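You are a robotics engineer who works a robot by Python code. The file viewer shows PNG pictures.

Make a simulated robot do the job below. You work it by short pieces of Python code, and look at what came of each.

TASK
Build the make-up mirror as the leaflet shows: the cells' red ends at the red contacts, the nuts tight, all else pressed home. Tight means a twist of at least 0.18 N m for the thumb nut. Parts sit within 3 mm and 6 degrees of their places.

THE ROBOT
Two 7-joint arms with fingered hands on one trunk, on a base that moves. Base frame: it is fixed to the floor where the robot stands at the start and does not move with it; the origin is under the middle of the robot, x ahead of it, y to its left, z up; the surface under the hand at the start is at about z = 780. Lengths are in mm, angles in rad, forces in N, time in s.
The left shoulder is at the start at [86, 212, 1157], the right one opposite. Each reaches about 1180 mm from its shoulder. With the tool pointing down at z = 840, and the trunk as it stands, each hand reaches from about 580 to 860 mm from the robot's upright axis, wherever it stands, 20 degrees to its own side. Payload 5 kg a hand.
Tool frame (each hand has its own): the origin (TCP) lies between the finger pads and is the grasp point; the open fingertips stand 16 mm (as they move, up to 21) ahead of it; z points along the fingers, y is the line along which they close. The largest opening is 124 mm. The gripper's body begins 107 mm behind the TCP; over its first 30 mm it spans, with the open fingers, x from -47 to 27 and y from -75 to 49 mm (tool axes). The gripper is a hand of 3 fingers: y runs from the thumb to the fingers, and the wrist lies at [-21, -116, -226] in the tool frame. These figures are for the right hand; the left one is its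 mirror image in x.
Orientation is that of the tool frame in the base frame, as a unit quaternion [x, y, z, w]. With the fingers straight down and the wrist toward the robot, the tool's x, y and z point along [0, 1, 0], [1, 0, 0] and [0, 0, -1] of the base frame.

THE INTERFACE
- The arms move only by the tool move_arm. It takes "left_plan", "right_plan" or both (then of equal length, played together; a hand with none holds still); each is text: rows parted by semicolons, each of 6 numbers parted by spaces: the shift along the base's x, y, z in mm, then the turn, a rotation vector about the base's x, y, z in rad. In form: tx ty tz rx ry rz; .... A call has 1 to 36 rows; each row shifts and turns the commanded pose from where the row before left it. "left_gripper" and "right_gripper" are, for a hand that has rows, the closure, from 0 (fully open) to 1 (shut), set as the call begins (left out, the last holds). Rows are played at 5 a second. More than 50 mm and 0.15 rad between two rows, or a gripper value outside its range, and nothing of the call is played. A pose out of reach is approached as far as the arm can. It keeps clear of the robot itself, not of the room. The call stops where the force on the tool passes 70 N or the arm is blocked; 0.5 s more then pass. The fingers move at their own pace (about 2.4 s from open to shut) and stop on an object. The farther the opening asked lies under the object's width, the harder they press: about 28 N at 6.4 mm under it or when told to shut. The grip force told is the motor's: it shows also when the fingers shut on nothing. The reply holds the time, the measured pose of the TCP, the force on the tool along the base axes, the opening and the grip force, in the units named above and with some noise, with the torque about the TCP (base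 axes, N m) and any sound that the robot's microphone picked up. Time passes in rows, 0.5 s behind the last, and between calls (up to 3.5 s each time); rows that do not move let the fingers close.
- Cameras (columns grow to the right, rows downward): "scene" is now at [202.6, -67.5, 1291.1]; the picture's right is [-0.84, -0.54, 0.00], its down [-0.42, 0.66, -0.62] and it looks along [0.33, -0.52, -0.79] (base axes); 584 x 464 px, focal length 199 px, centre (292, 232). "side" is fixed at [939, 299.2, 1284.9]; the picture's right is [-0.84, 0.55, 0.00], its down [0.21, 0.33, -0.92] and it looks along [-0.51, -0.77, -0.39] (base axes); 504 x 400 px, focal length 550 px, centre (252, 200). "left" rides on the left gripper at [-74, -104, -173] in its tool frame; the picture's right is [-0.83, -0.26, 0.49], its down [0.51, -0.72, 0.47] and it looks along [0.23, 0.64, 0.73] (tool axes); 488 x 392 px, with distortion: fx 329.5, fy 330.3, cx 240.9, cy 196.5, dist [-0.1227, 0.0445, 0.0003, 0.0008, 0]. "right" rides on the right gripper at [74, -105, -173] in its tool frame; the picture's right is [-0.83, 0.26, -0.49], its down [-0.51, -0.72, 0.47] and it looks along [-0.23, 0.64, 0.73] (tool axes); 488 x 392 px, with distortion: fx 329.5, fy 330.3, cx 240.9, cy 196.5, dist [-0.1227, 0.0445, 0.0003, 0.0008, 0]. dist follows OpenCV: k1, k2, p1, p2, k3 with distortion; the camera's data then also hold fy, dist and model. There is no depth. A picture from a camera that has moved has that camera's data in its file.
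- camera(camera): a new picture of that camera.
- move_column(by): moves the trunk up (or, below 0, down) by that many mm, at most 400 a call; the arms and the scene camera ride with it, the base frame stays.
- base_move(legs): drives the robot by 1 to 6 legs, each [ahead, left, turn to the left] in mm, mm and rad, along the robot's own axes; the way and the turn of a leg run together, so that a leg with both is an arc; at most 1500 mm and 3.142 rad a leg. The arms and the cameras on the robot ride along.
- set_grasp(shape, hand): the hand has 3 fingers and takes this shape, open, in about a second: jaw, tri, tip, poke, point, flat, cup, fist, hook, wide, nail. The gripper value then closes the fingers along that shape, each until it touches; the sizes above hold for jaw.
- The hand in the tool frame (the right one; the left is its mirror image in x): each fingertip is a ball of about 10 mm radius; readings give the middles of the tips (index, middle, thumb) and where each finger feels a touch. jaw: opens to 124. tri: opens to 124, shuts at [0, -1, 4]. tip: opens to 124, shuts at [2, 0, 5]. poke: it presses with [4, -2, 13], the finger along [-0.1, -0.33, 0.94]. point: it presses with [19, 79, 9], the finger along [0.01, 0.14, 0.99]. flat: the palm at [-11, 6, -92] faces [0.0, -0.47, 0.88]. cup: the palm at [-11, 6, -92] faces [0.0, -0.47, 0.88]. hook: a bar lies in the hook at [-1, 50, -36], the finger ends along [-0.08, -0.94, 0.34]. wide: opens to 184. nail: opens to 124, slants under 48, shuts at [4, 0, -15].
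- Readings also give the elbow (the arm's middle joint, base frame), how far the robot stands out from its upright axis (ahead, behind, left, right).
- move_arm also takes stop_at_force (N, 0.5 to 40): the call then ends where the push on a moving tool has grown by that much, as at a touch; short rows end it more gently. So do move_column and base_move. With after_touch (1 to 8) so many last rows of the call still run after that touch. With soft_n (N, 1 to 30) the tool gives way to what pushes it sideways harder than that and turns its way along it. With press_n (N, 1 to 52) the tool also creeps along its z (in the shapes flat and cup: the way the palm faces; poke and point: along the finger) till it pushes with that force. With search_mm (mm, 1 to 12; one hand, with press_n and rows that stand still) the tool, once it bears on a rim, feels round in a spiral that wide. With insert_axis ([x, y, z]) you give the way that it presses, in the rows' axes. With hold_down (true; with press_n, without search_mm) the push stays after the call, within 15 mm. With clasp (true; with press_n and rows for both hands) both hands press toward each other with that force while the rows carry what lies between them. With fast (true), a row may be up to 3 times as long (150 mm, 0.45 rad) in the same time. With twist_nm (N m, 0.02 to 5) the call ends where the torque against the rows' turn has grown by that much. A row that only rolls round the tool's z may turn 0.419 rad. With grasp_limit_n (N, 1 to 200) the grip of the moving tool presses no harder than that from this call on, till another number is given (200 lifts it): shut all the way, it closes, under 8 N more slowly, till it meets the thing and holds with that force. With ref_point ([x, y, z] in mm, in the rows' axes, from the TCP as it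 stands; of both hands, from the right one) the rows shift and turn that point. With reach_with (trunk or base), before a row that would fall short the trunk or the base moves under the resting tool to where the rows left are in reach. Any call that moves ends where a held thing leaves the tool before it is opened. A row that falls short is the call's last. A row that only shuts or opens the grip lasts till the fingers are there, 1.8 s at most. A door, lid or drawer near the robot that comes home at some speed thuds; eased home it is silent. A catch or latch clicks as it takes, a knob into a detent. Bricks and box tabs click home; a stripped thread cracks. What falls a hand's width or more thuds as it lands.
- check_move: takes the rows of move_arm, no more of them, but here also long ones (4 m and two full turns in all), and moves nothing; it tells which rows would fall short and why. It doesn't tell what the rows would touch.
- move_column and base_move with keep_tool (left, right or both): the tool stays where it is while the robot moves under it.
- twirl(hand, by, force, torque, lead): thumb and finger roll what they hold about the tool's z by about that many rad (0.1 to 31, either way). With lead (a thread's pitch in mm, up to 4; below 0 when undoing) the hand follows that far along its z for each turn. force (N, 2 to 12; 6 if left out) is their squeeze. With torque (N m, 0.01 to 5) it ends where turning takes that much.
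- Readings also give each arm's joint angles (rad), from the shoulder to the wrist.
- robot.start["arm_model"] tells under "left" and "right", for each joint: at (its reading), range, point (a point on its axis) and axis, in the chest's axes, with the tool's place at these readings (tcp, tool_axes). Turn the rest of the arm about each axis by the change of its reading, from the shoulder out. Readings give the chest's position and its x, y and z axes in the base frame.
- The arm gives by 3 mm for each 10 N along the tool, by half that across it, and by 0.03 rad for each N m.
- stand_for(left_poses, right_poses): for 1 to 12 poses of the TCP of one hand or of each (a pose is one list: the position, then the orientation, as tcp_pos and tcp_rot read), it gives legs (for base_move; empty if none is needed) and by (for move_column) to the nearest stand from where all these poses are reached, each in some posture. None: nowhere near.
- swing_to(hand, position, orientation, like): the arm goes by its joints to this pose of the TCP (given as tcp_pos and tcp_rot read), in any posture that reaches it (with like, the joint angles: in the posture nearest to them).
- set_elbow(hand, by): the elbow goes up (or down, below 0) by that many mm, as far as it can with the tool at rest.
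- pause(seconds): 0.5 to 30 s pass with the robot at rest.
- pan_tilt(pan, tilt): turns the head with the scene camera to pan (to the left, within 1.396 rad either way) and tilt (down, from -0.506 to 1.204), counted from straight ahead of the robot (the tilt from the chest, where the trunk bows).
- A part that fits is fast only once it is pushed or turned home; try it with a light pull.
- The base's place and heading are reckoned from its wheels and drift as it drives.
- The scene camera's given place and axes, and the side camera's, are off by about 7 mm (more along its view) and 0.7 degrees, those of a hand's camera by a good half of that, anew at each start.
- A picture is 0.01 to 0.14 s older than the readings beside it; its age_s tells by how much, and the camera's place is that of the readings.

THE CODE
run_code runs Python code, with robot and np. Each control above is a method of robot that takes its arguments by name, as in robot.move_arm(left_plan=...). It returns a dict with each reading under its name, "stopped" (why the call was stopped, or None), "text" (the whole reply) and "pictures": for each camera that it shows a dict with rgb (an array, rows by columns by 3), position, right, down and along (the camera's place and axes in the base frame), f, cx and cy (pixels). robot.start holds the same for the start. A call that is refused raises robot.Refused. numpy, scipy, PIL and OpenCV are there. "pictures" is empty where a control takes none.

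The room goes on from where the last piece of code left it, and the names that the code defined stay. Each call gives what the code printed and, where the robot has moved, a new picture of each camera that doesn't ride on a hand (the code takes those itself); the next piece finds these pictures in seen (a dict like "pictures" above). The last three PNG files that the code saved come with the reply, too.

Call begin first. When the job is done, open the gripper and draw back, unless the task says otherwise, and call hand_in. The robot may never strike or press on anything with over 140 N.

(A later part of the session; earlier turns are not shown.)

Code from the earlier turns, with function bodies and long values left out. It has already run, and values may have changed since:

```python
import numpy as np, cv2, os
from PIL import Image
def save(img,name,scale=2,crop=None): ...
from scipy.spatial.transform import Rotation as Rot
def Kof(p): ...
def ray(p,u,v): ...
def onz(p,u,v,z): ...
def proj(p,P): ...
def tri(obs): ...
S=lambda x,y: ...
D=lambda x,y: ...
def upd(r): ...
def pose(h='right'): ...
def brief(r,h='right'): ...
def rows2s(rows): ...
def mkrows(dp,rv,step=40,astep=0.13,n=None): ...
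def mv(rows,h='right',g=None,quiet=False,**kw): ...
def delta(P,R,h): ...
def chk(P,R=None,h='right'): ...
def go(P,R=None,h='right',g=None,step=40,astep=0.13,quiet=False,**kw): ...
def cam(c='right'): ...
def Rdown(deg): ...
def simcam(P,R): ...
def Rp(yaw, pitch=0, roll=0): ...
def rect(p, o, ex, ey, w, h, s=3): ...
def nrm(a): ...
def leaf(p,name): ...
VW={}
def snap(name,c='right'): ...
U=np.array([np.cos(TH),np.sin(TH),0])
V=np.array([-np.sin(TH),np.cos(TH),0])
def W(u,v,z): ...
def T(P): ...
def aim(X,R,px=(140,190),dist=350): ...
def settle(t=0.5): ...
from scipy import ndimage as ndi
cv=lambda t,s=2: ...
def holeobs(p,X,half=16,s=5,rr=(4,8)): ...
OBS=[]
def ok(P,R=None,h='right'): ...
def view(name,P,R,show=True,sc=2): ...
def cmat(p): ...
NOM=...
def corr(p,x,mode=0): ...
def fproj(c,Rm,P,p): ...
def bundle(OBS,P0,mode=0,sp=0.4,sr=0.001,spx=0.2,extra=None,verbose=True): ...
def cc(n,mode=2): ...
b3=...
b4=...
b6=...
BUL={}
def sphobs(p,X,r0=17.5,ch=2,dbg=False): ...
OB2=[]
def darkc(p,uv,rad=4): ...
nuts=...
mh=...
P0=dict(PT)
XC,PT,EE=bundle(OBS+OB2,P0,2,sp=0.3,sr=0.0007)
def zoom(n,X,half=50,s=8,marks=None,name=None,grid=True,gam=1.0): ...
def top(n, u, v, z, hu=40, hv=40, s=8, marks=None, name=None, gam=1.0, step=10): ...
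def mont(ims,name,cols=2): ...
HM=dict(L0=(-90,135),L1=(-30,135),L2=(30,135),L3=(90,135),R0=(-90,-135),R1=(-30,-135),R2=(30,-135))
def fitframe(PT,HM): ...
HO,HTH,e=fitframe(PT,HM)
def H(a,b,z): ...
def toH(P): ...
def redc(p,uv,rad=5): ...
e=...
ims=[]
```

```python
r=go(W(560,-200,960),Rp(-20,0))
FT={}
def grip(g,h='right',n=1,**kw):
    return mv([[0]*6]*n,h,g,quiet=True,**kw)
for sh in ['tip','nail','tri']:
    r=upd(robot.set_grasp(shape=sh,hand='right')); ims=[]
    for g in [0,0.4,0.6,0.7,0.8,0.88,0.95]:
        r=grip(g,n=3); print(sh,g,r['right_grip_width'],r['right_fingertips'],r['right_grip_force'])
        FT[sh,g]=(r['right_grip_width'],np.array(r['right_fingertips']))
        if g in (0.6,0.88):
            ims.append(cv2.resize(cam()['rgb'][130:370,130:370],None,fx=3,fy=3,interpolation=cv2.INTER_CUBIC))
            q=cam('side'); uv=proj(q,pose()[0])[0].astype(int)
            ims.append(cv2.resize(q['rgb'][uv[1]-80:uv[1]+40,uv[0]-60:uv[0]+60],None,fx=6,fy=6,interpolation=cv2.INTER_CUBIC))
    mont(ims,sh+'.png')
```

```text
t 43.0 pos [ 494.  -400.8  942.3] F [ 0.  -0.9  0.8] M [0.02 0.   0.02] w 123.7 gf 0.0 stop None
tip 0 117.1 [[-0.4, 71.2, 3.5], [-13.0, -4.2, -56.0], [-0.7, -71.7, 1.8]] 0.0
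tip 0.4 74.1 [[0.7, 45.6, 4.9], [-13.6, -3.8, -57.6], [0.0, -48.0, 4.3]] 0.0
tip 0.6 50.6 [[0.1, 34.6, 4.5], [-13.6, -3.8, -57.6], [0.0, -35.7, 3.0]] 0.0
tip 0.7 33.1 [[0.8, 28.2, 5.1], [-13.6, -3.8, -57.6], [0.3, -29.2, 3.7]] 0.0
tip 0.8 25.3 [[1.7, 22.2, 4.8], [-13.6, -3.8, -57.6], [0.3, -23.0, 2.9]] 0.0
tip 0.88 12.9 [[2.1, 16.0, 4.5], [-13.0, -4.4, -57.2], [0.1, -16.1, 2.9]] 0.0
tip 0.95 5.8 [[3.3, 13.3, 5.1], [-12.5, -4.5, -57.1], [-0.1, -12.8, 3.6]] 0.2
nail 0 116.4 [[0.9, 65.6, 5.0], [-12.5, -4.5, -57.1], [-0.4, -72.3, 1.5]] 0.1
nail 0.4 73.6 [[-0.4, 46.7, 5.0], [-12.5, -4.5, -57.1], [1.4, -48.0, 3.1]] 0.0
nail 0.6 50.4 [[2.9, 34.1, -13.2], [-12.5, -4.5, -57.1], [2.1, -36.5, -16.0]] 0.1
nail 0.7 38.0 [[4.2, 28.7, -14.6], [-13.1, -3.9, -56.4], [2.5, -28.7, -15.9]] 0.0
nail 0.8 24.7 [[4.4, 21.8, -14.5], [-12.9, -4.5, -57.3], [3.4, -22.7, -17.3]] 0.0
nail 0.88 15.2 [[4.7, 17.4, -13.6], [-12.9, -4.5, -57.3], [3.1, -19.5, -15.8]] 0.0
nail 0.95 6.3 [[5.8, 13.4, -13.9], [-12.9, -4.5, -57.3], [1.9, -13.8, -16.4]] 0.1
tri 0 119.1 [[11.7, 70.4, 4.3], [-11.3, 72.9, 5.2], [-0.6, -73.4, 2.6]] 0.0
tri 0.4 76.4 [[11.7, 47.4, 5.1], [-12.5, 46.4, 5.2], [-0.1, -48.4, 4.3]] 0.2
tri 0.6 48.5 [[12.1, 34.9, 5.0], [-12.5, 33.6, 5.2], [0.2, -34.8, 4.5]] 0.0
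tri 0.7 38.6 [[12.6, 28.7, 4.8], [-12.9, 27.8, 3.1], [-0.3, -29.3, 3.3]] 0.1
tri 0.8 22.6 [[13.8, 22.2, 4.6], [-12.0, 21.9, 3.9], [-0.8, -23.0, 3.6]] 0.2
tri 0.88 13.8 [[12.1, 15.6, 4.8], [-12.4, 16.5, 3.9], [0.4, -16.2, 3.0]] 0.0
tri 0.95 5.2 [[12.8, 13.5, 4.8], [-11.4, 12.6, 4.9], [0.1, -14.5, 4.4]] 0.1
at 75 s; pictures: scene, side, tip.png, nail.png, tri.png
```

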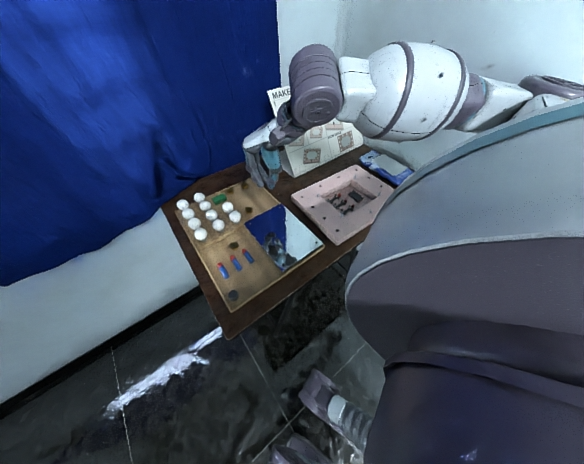

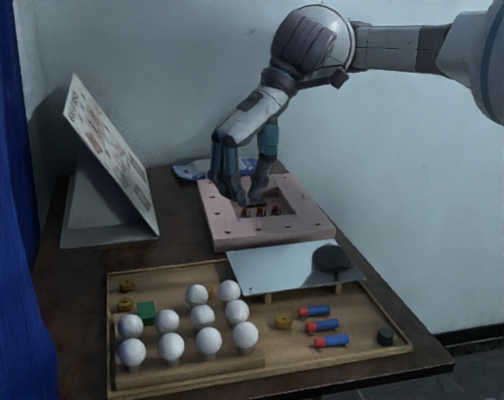

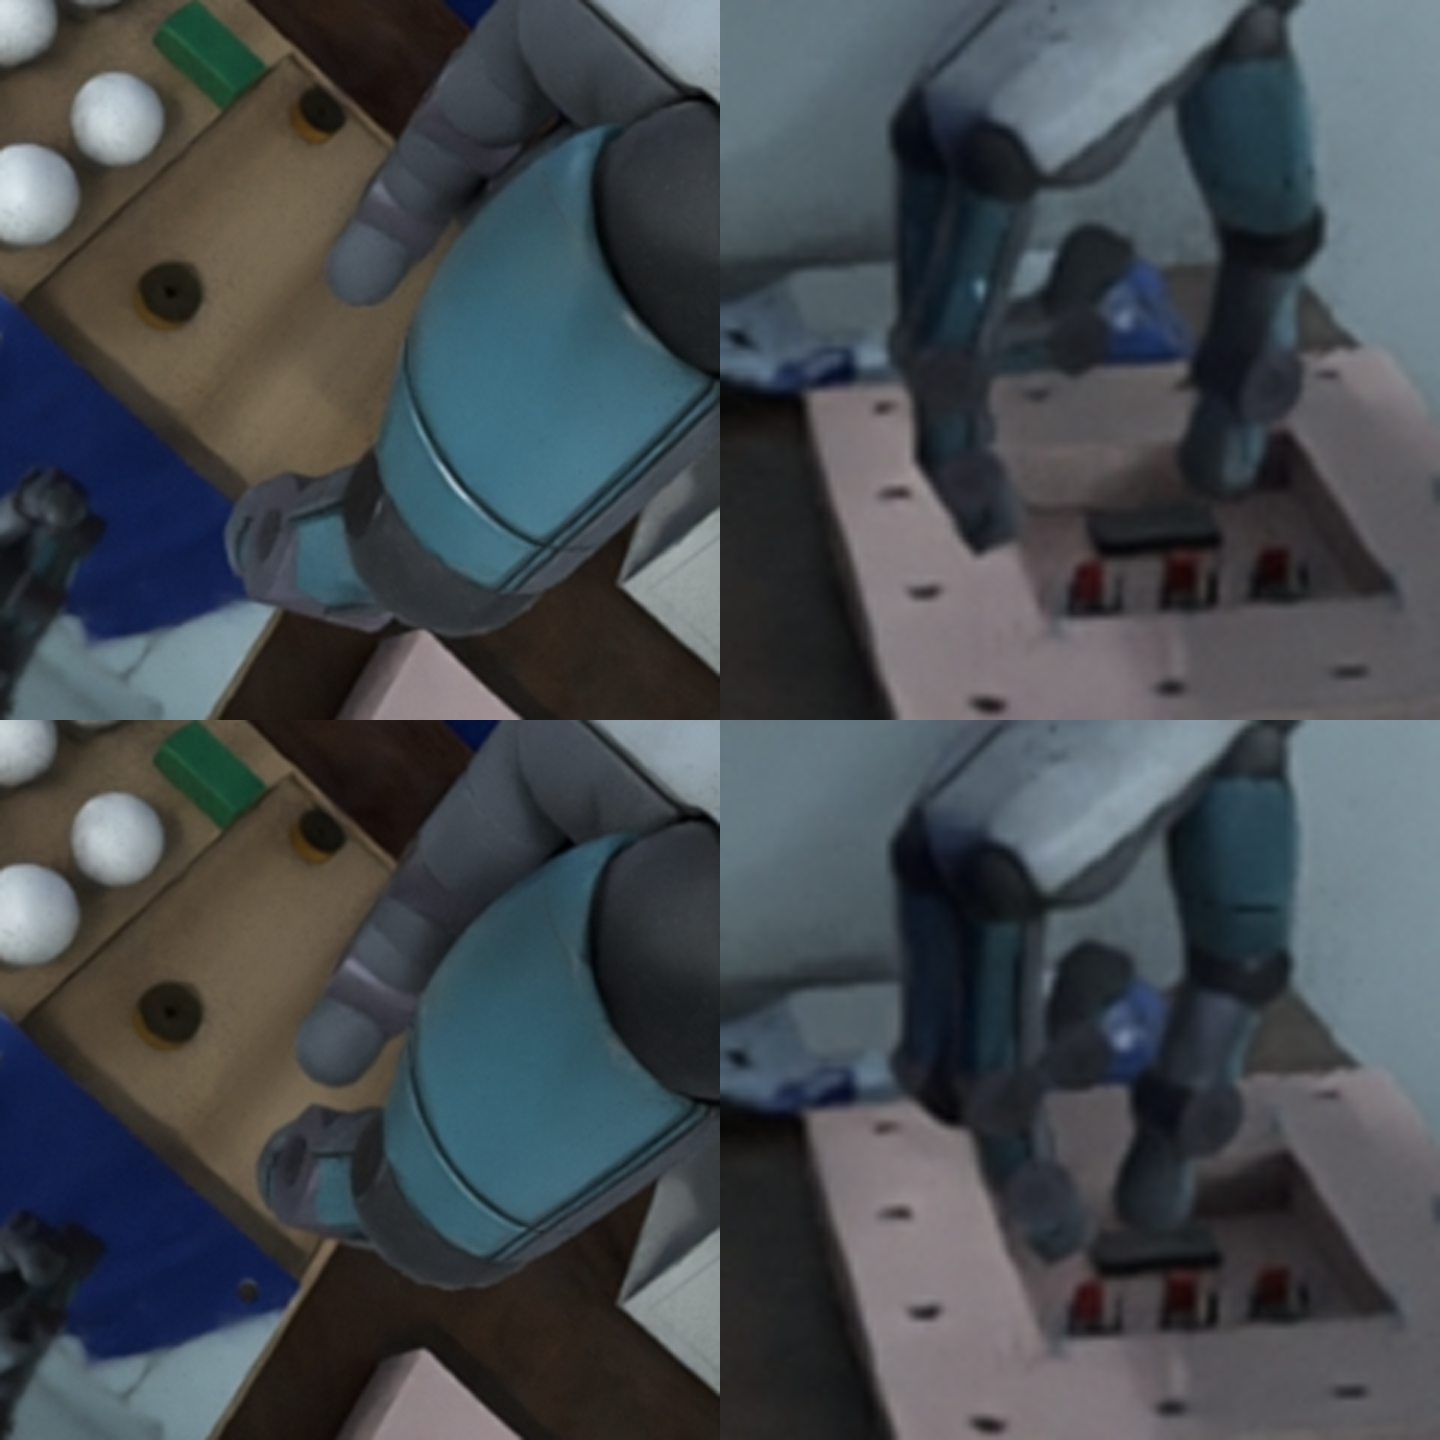

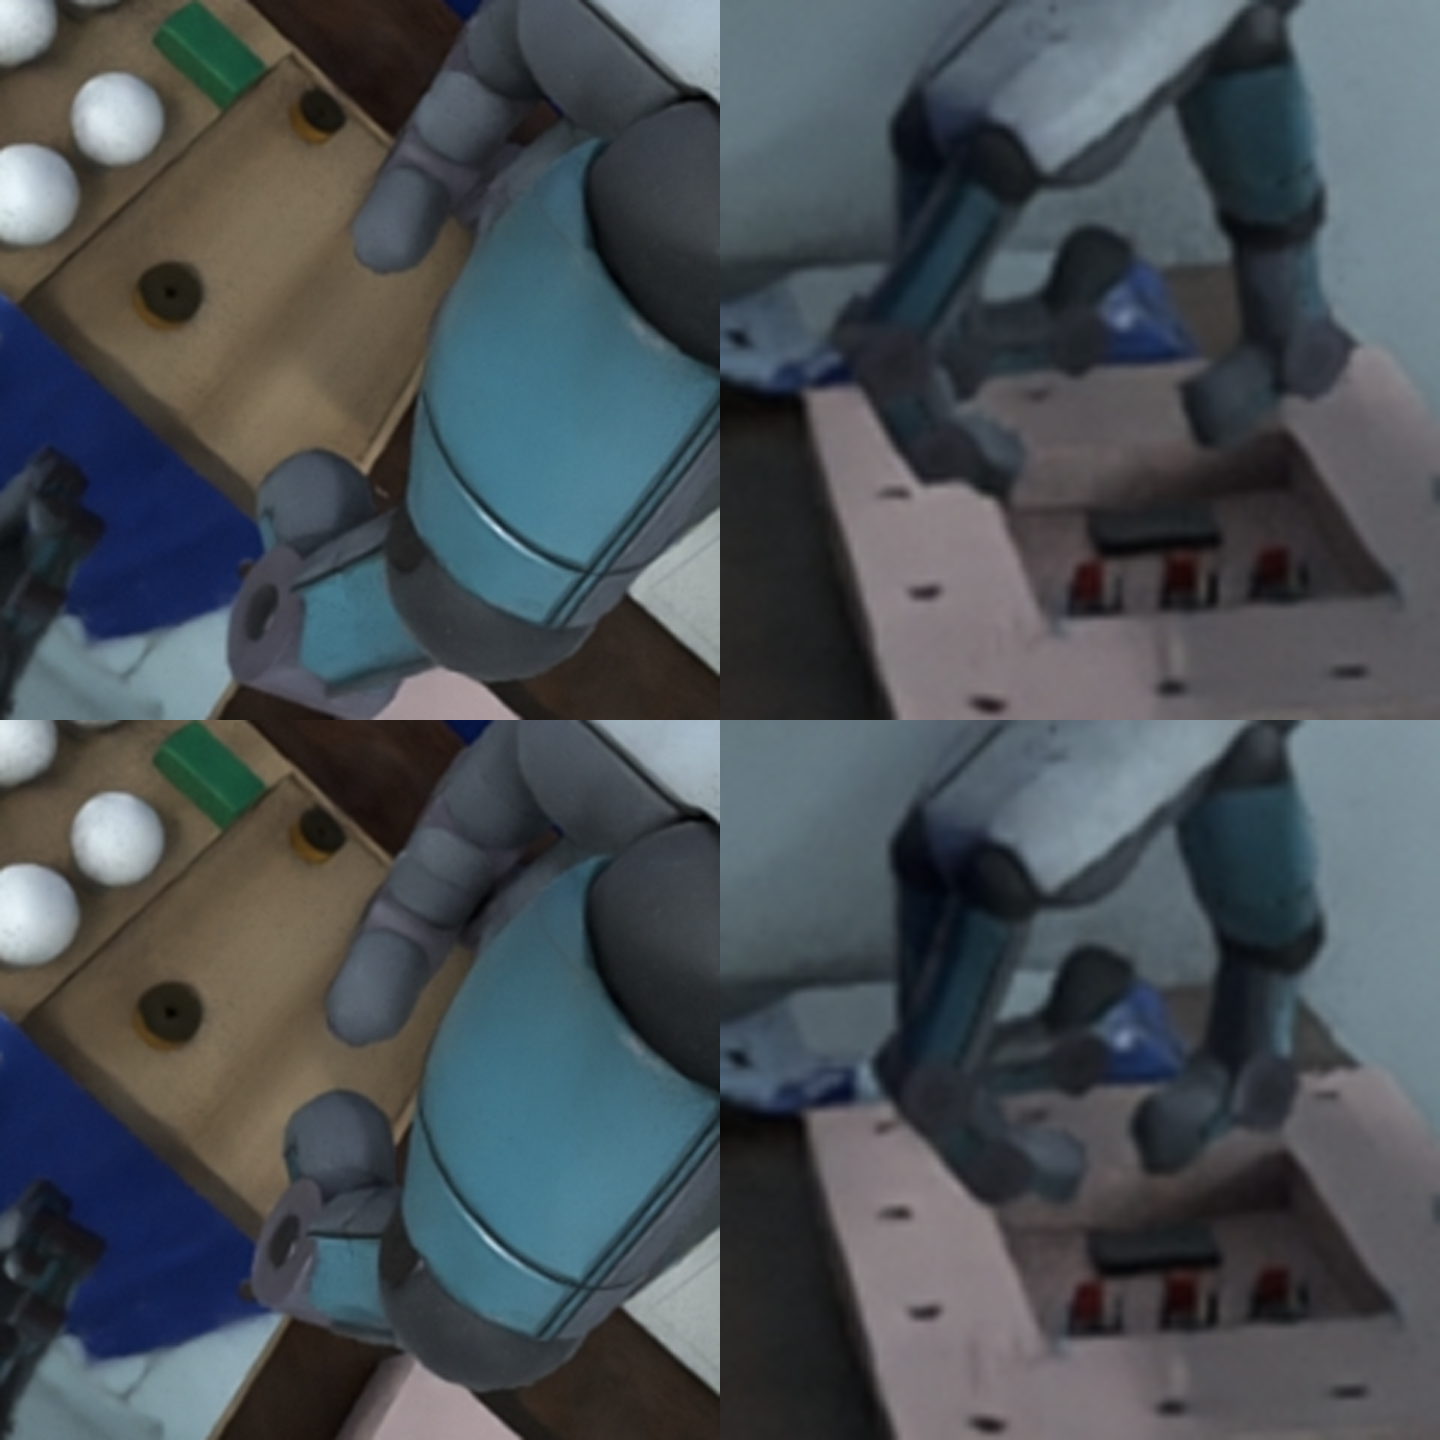

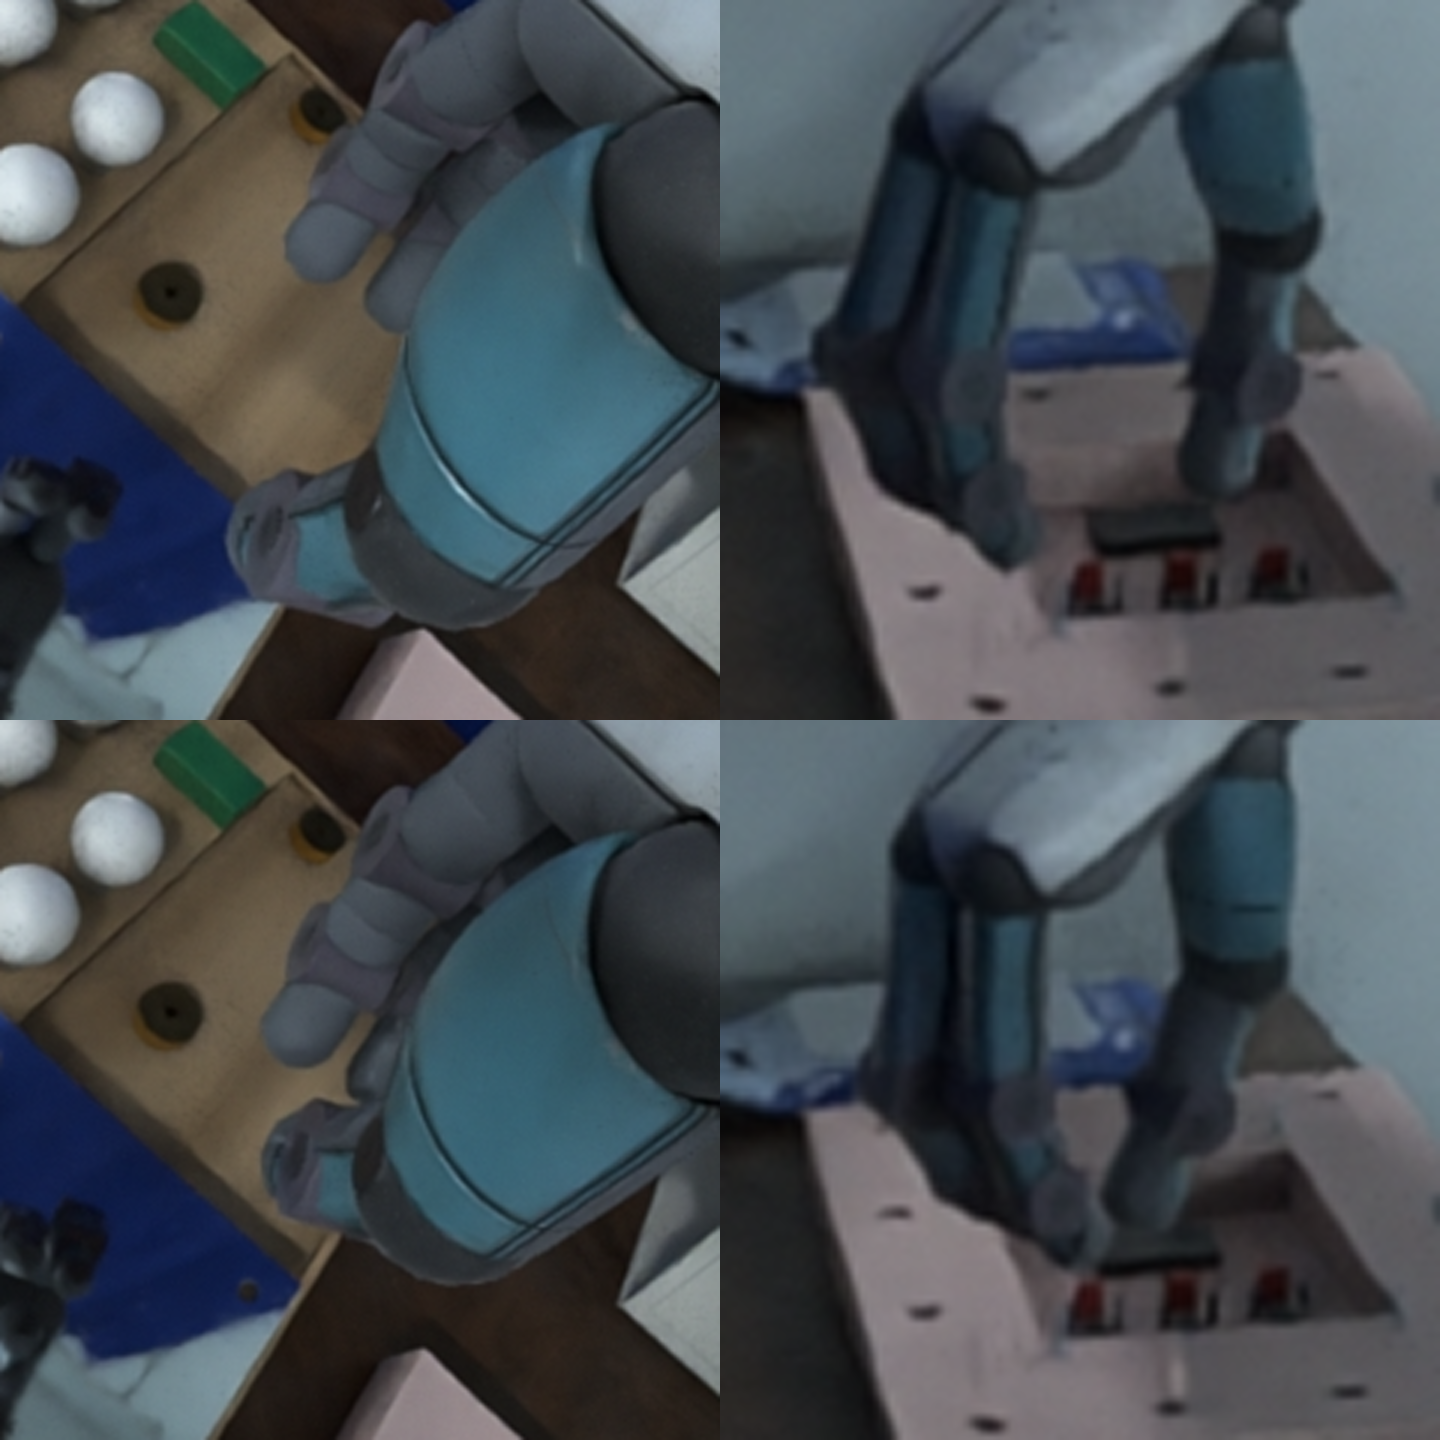

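```python
HY=np.degrees(HTH)
r=upd(robot.set_grasp(shape='tip',hand='right')); grip(0.8)
def ps_(P,R): return list(map(float,P))+list(map(float,R.as_quat()))
need=[(H(-32,34,800),Rp(HY)),(H(-32,34,900),Rp(HY)),(H(0,0,900),Rp(HY)),(W(520,-60,795),Rp(70)),(W(520,-195,810),Rp(70)),(W(520,-195,900),Rp(70)),(W(800,3,830),Rp(0)),(W(800,3,900),Rp(0)),(W(800,-107,800),Rp(70)),(H(0,-42,800),Rp(HY)),(H(-90,135,850),Rp(20)),(H(-90,-135,850),Rp(0))]
print(robot.stand_for(right_poses=[ps_(*x) for x in need])['text'])
for x in need: print(T(x[0]).round(),ok(*x))
```

```text
legs: []
by: 100.0
NOT OK right hand would fall short: row 1, 2, 3, 4, 5 (row 1: joint 4 at its end (1 is at the shoulder); short by 37.0 mm and 0.035 rad; another posture of the arm reaches the last pose; with reach_with the robot looks for a place from which the rows are in reach)
[ 485. -436.  800.] False
NOT OK right hand would fall short: row 1, 2, 3, 4, 5, 6 (row 1: joint 4 at its end (1 is at the shoulder); short by 33.0 mm and 0.035 rad; another posture of the arm reaches the last pose; with reach_with the robot looks for a place from which the rows are in reach)
[ 485. -436.  900.] False
NOT OK right hand would fall short: row 1 (row 1: joint 4 at its end (1 is at the shoulder); short by 12.0 mm and 0.017 rad; another posture of the arm reaches the last pose; with reach_with the robot looks for a place from which the rows are in reach)
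[ 515. -471.  900.] False
[520. -60. 795.] True
[ 520. -195.  810.] True
[ 520. -195.  900.] True
[800.   3. 830.] True
[800.   3. 900.] True
[ 800. -107.  800.] True
[ 514. -513.  800.] True
NOT OK right hand would fall short: row 1, 2, 3, 4, 5 (row 1: joint 4 at its end (1 is at the shoulder); short by 43.0 mm and 0.07 rad; the last pose is in reach with the trunk moved by 100.0 mm; with reach_with the robot looks for a place from which the rows are in reach)
[ 430. -333.  850.] False
NOT OK right hand would fall short: row 1 (row 1: joint 4 at its end (1 is at the shoulder); short by 13.0 mm and 0.0 rad; another posture of the arm reaches the last pose; with reach_with the robot looks for a place from which the rows are in reach)
[ 421. -603.  850.] False
at 79 s; pictures: scene, side
```

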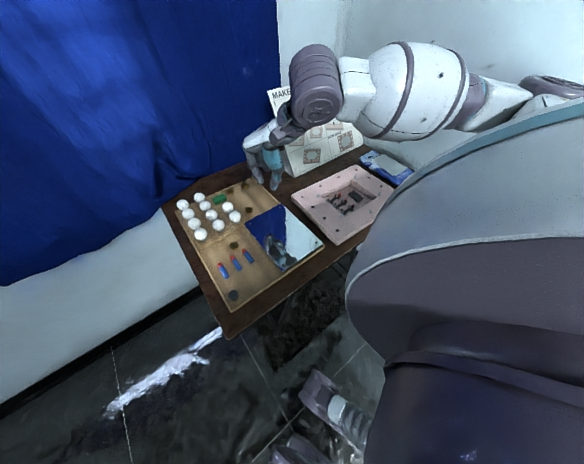

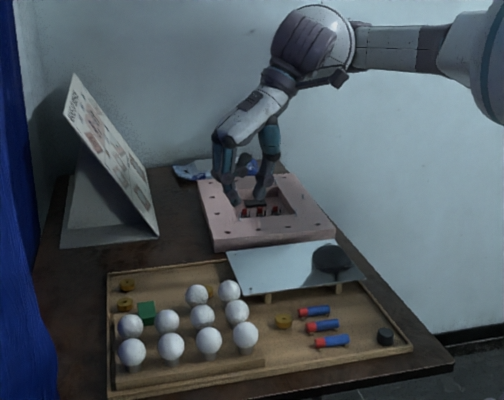

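```python
r=upd(robot.move_column(by=190)); print(r['text'])
for x in need: print(T(x[0]).round(),ok(*x))
```

```text
clock: 81.8
left_tcp_pos: [560.6, 201.1, 1276.8]
left_tcp_rot: [0.708, 0.707, -0.003, -0.002]
left_ft_force: [0.6, 0.3, -0.3]
left_moment: [0.05, 0.0, -0.02]
left_grip_width: 123.6
left_grip_force: 0.0
left_shape: jaw
left_fingertips: [[-8.9, 70.8, 4.2], [15.2, 72.0, 5.2], [0.0, -71.4, 1.8]]
left_joint angles: [1.485, 0.958, -0.817, 2.292, 1.138, -1.815, 1.08]
left_elbow: [314.9, 589.3, 1290.5]
right_tcp_pos: [493.4, -402.5, 1130.9]
right_tcp_rot: [0.733, 0.68, -0.003, -0.005]
right_ft_force: [-0.6, -0.1, -0.6]
right_moment: [-0.02, 0.03, 0.03]
right_grip_width: 24.1
right_grip_force: 0.1
right_shape: tip
right_fingertips: [[1.5, 22.7, 6.0], [-13.2, -4.3, -56.0], [0.3, -23.3, 2.3]]
right_joint angles: [-0.061, 1.384, 0.386, 2.386, 1.054, -1.326, 0.834]
right_elbow: [37.8, -682.2, 1272.9]
trunk travel left (down, up): [-540.0, 23.0]
robot x, y, heading: [-1.8, 1.9, -0.001]
stands out: [657.0, 260.0, 678.0, 774.0]
chest position: [6.0, -0.6, 1359.8]
chest axes: [[0.9752, 0.0, -0.2212], [0.0, 1.0, 0.0001], [0.2212, -0.0001, 0.9752]]
head pan, tilt: [-1.0, 0.906]
[ 485. -436.  800.] True
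[ 485. -436.  900.] True
[ 515. -471.  900.] True
[520. -60. 795.] True
[ 520. -195.  810.] True
[ 520. -195.  900.] True
[800.   3. 830.] True
[800.   3. 900.] True
[ 800. -107.  800.] True
[ 514. -513.  800.] True
[ 430. -333.  850.] True
[ 421. -603.  850.] True
at 82 s; pictures: scene, side
```

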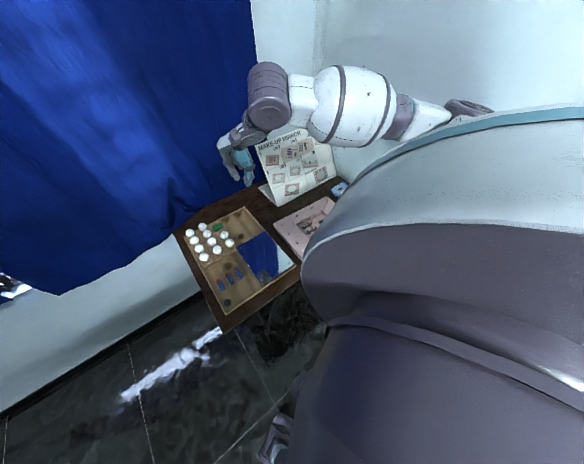

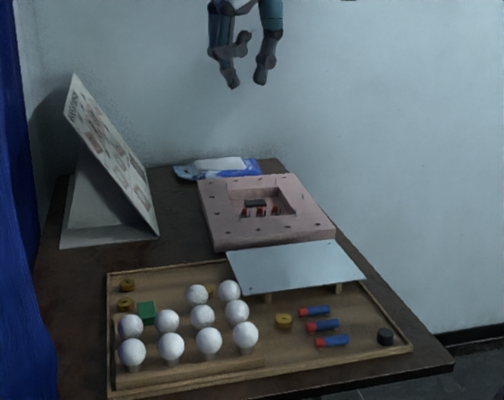

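```python
go(W(560,-380,960),Rp(-22),quiet=True)
view('k1',H(0,-25,850),Rp(HY),show=False)
view('k2',H(45,-20,850),Rp(45,15),show=False)
view('k3',H(-20,-20,850),Rp(-35,20),show=False)
for n in ['k1','k2','k3']:
    for k in PT:
        if k[0] in 'LRB' and k in PT:
            o=holeobs(cc(n),PT[k])
            if o is not None: print(n,k,T(onz(cc(n),*o[0],PT[k][2])-PT[k]).round(1)); OBS.append((n,k,o[0]))
    zoom(n,H(2,34,795),95,7,name=n+'.png',gam=0.8)
```

```text
k1 [ 515.4 -498.7  850.2] elbow [ -38. -571. 1097.] None
k2 [ 559.6 -490.3  851.9] elbow [  74. -611. 1125.] None
k3 [ 493.7 -490.7  847.3] elbow [-123. -386.  978.] None
k1 L3 [-0.3 -0.5  0. ]
k1 L2 [-0.3 -0.6  0. ]
k1 B1 [-0.1 -0.7  0. ]
k1 R1 [-0.3 -1.   0. ]
k2 L3 [ 0.1 -0.1  0. ]
k2 L2 [0.1 0.1 0. ]
k2 L1 [0.1 0.4 0. ]
k2 L0 [-0.1  0.1  0. ]
k3 L3 [-0.  -0.5  0. ]
k3 L2 [-0.3 -0.5  0. ]
k3 B1 [ 0.2 -0.5  0. ]
k3 B2 [ 0.4 -0.7  0. ]
k3 R1 [ 0.2 -1.6  0. ]
at 92 s; pictures: scene, side, k1.png, k2.png, k3.png
```

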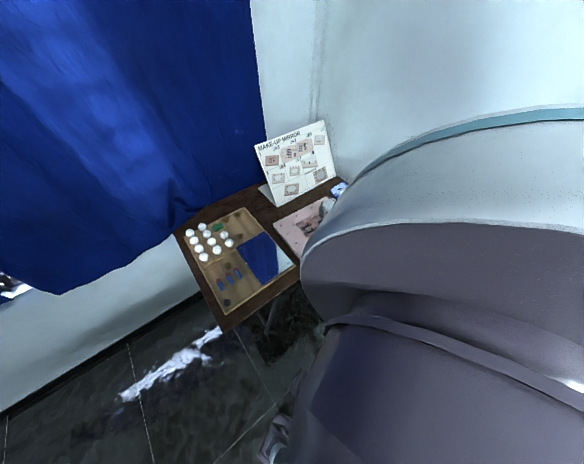

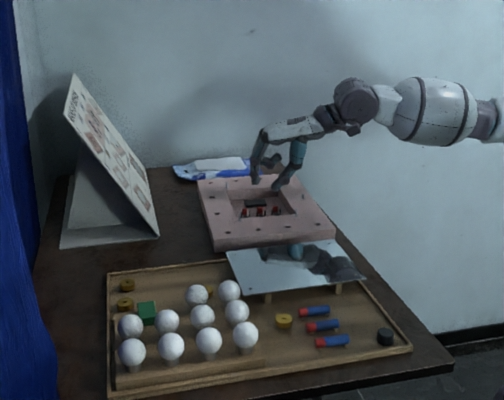

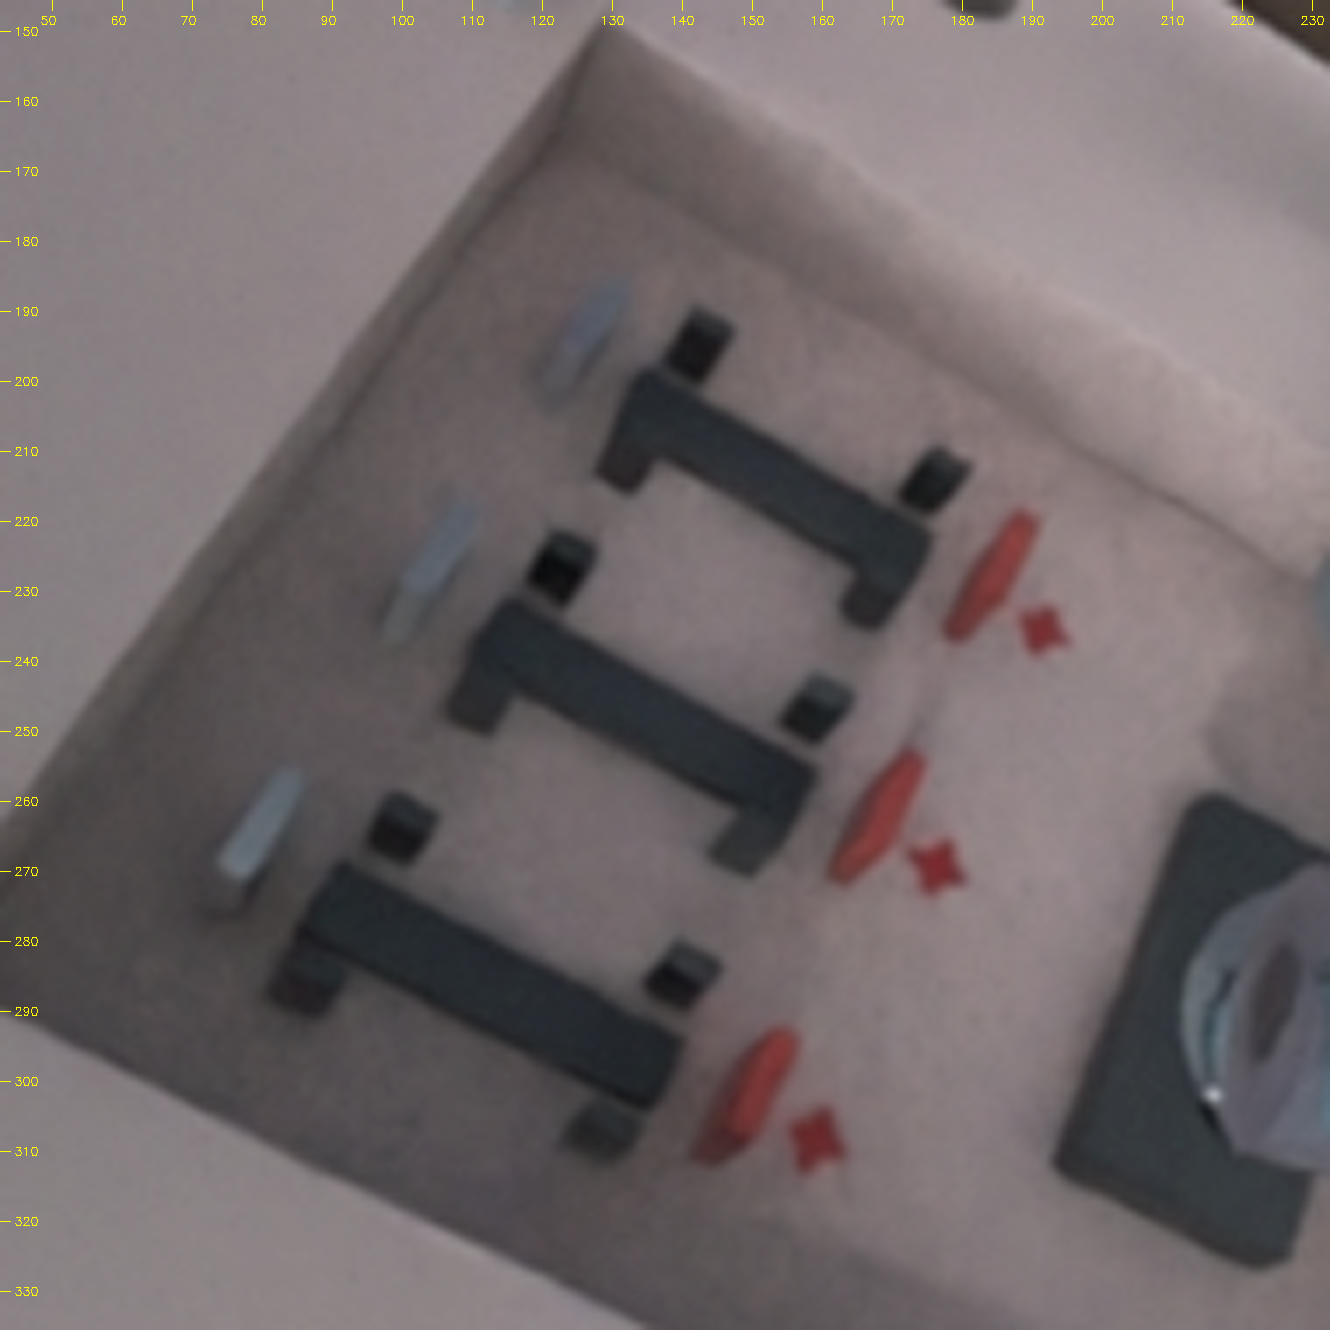

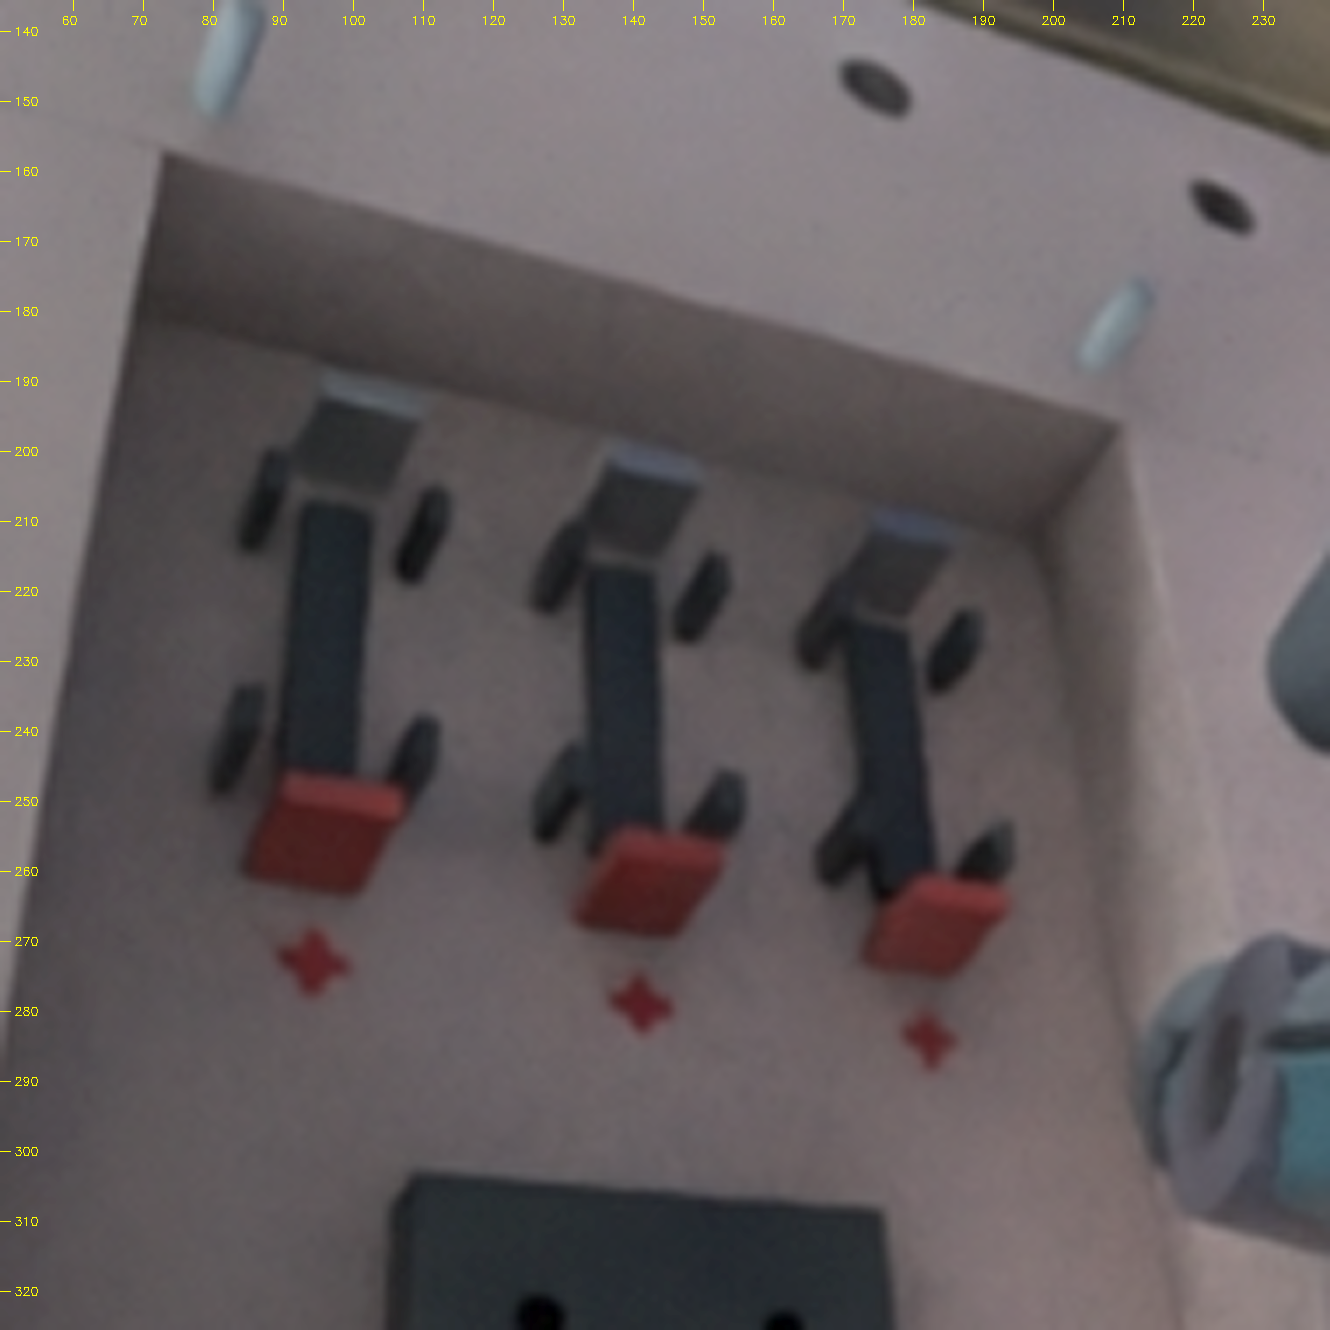

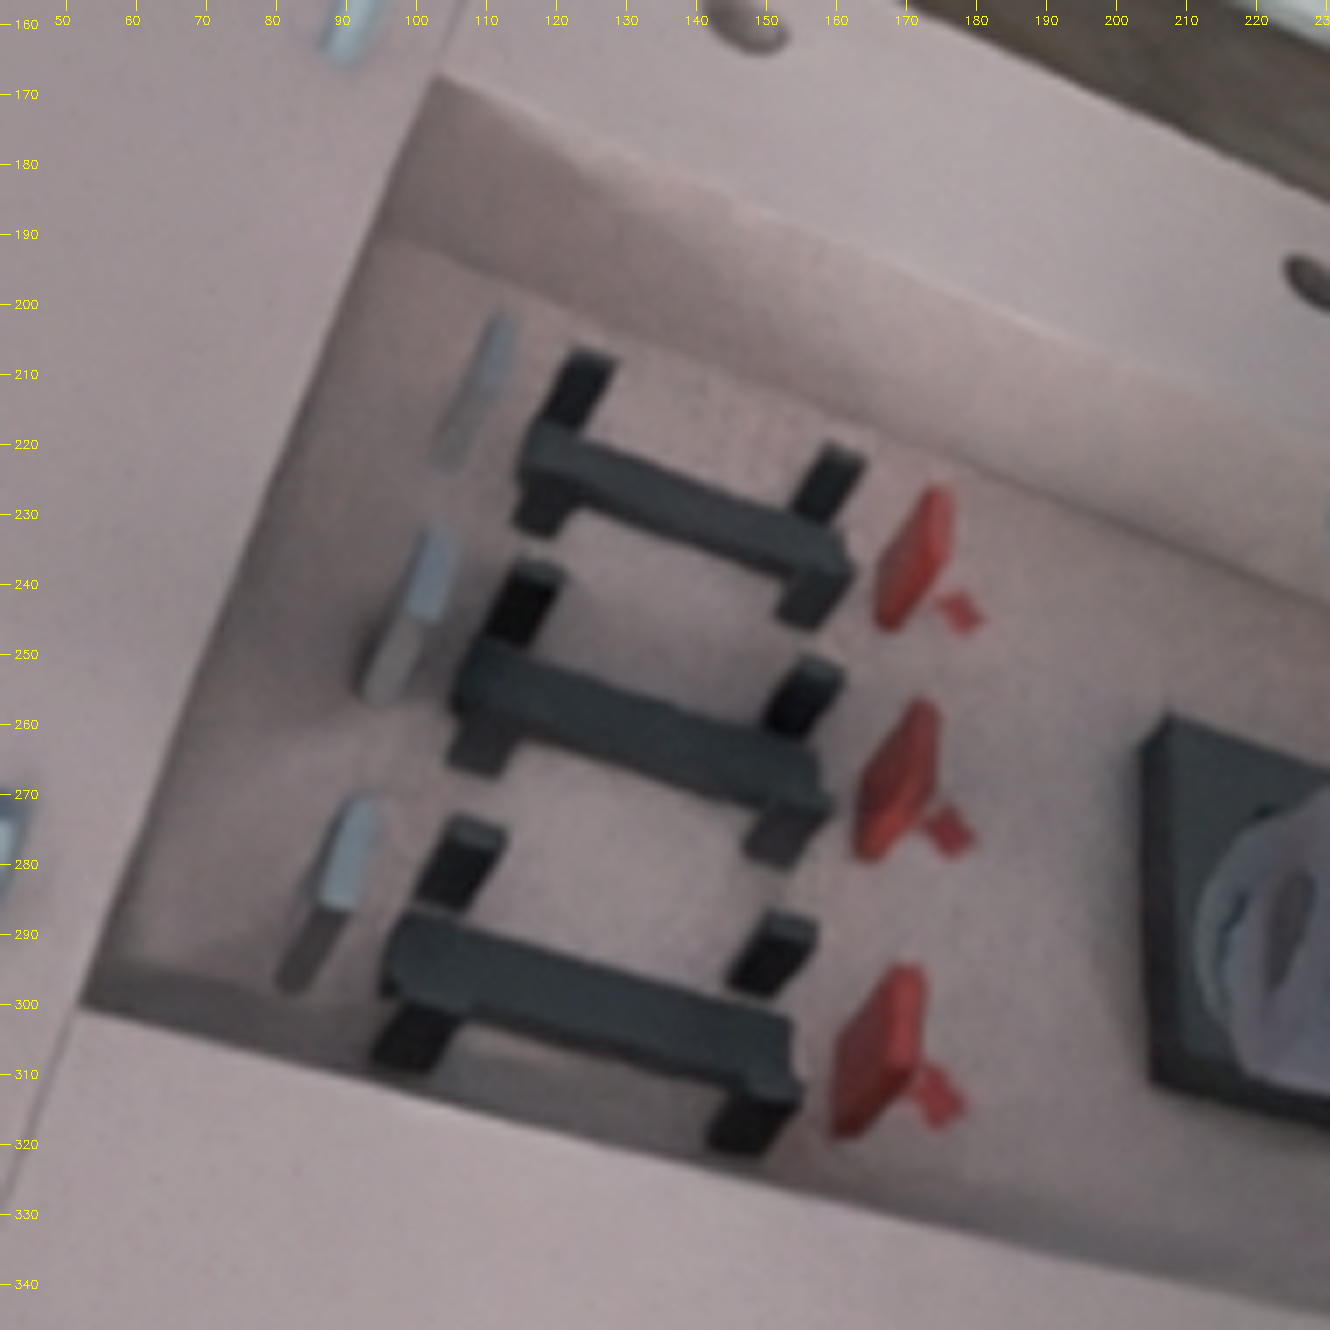

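```python
P0=dict(PT)
XC,PT,EE=bundle(OBS+OB2,P0,2,sp=0.3,sr=0.0007)
HO,HTH,e=fitframe(PT,HM); HY=np.degrees(HTH); print(HO,HY)
def box(F,a0,a1,b0,b1,z0,z1,bottom=True):
    c=[(a0,b0),(a1,b0),(a1,b1),(a0,b1),(a0,b0)]
    L=[np.array([F(a,b,z1) for a,b in c])]
    if bottom: L+=[np.array([F(a,b,z0) for a,b in c])]+[np.array([F(a,b,z0),F(a,b,z1)]) for a,b in c[:4]]
    return L
ZF=784
M=box(H,-60,60,-80,80,ZF,809.7)
for a in (36,2,-32):
    M+=box(H,a-4,a+4,15,53,ZF,ZF+2,False)+box(H,a-6,a+6,5.5,8,ZF,ZF+14)+box(H,a-6,a+6,60,62.5,ZF,ZF+14)
    for b in (18,50):
        for s in (1,-1): M+=box(H,a+s*7.5,a+s*10,b-3,b+3,ZF,ZF+11)
M+=box(H,-25,25,-56,-28,ZF,791.5)
zoom('k2',H(2,34,795),95,7,marks=M,name='a.png',gam=0.8)
zoom('k3',H(2,34,795),95,7,marks=M,name='b.png',gam=0.8)
mont([top(n,522,-45,794,50,70,5.5) for n in ['t1','t2','t5','t6']],'c.png')
```

```text
mode 2 x [ 1.412  3.337 -6.737 -3.37   1.666 -4.672] sd [0.547 0.434 0.438 0.882 1.017 0.605] px rms 0.10656943932981605 chi2 145.37136327364212 dof 166 pose rms [0.234 0.443 0.296 0.178 0.211 0.425]
[ 322.91  -618.811] -22.110262235597194
at 92 s; pictures: a.png, b.png, c.png
```

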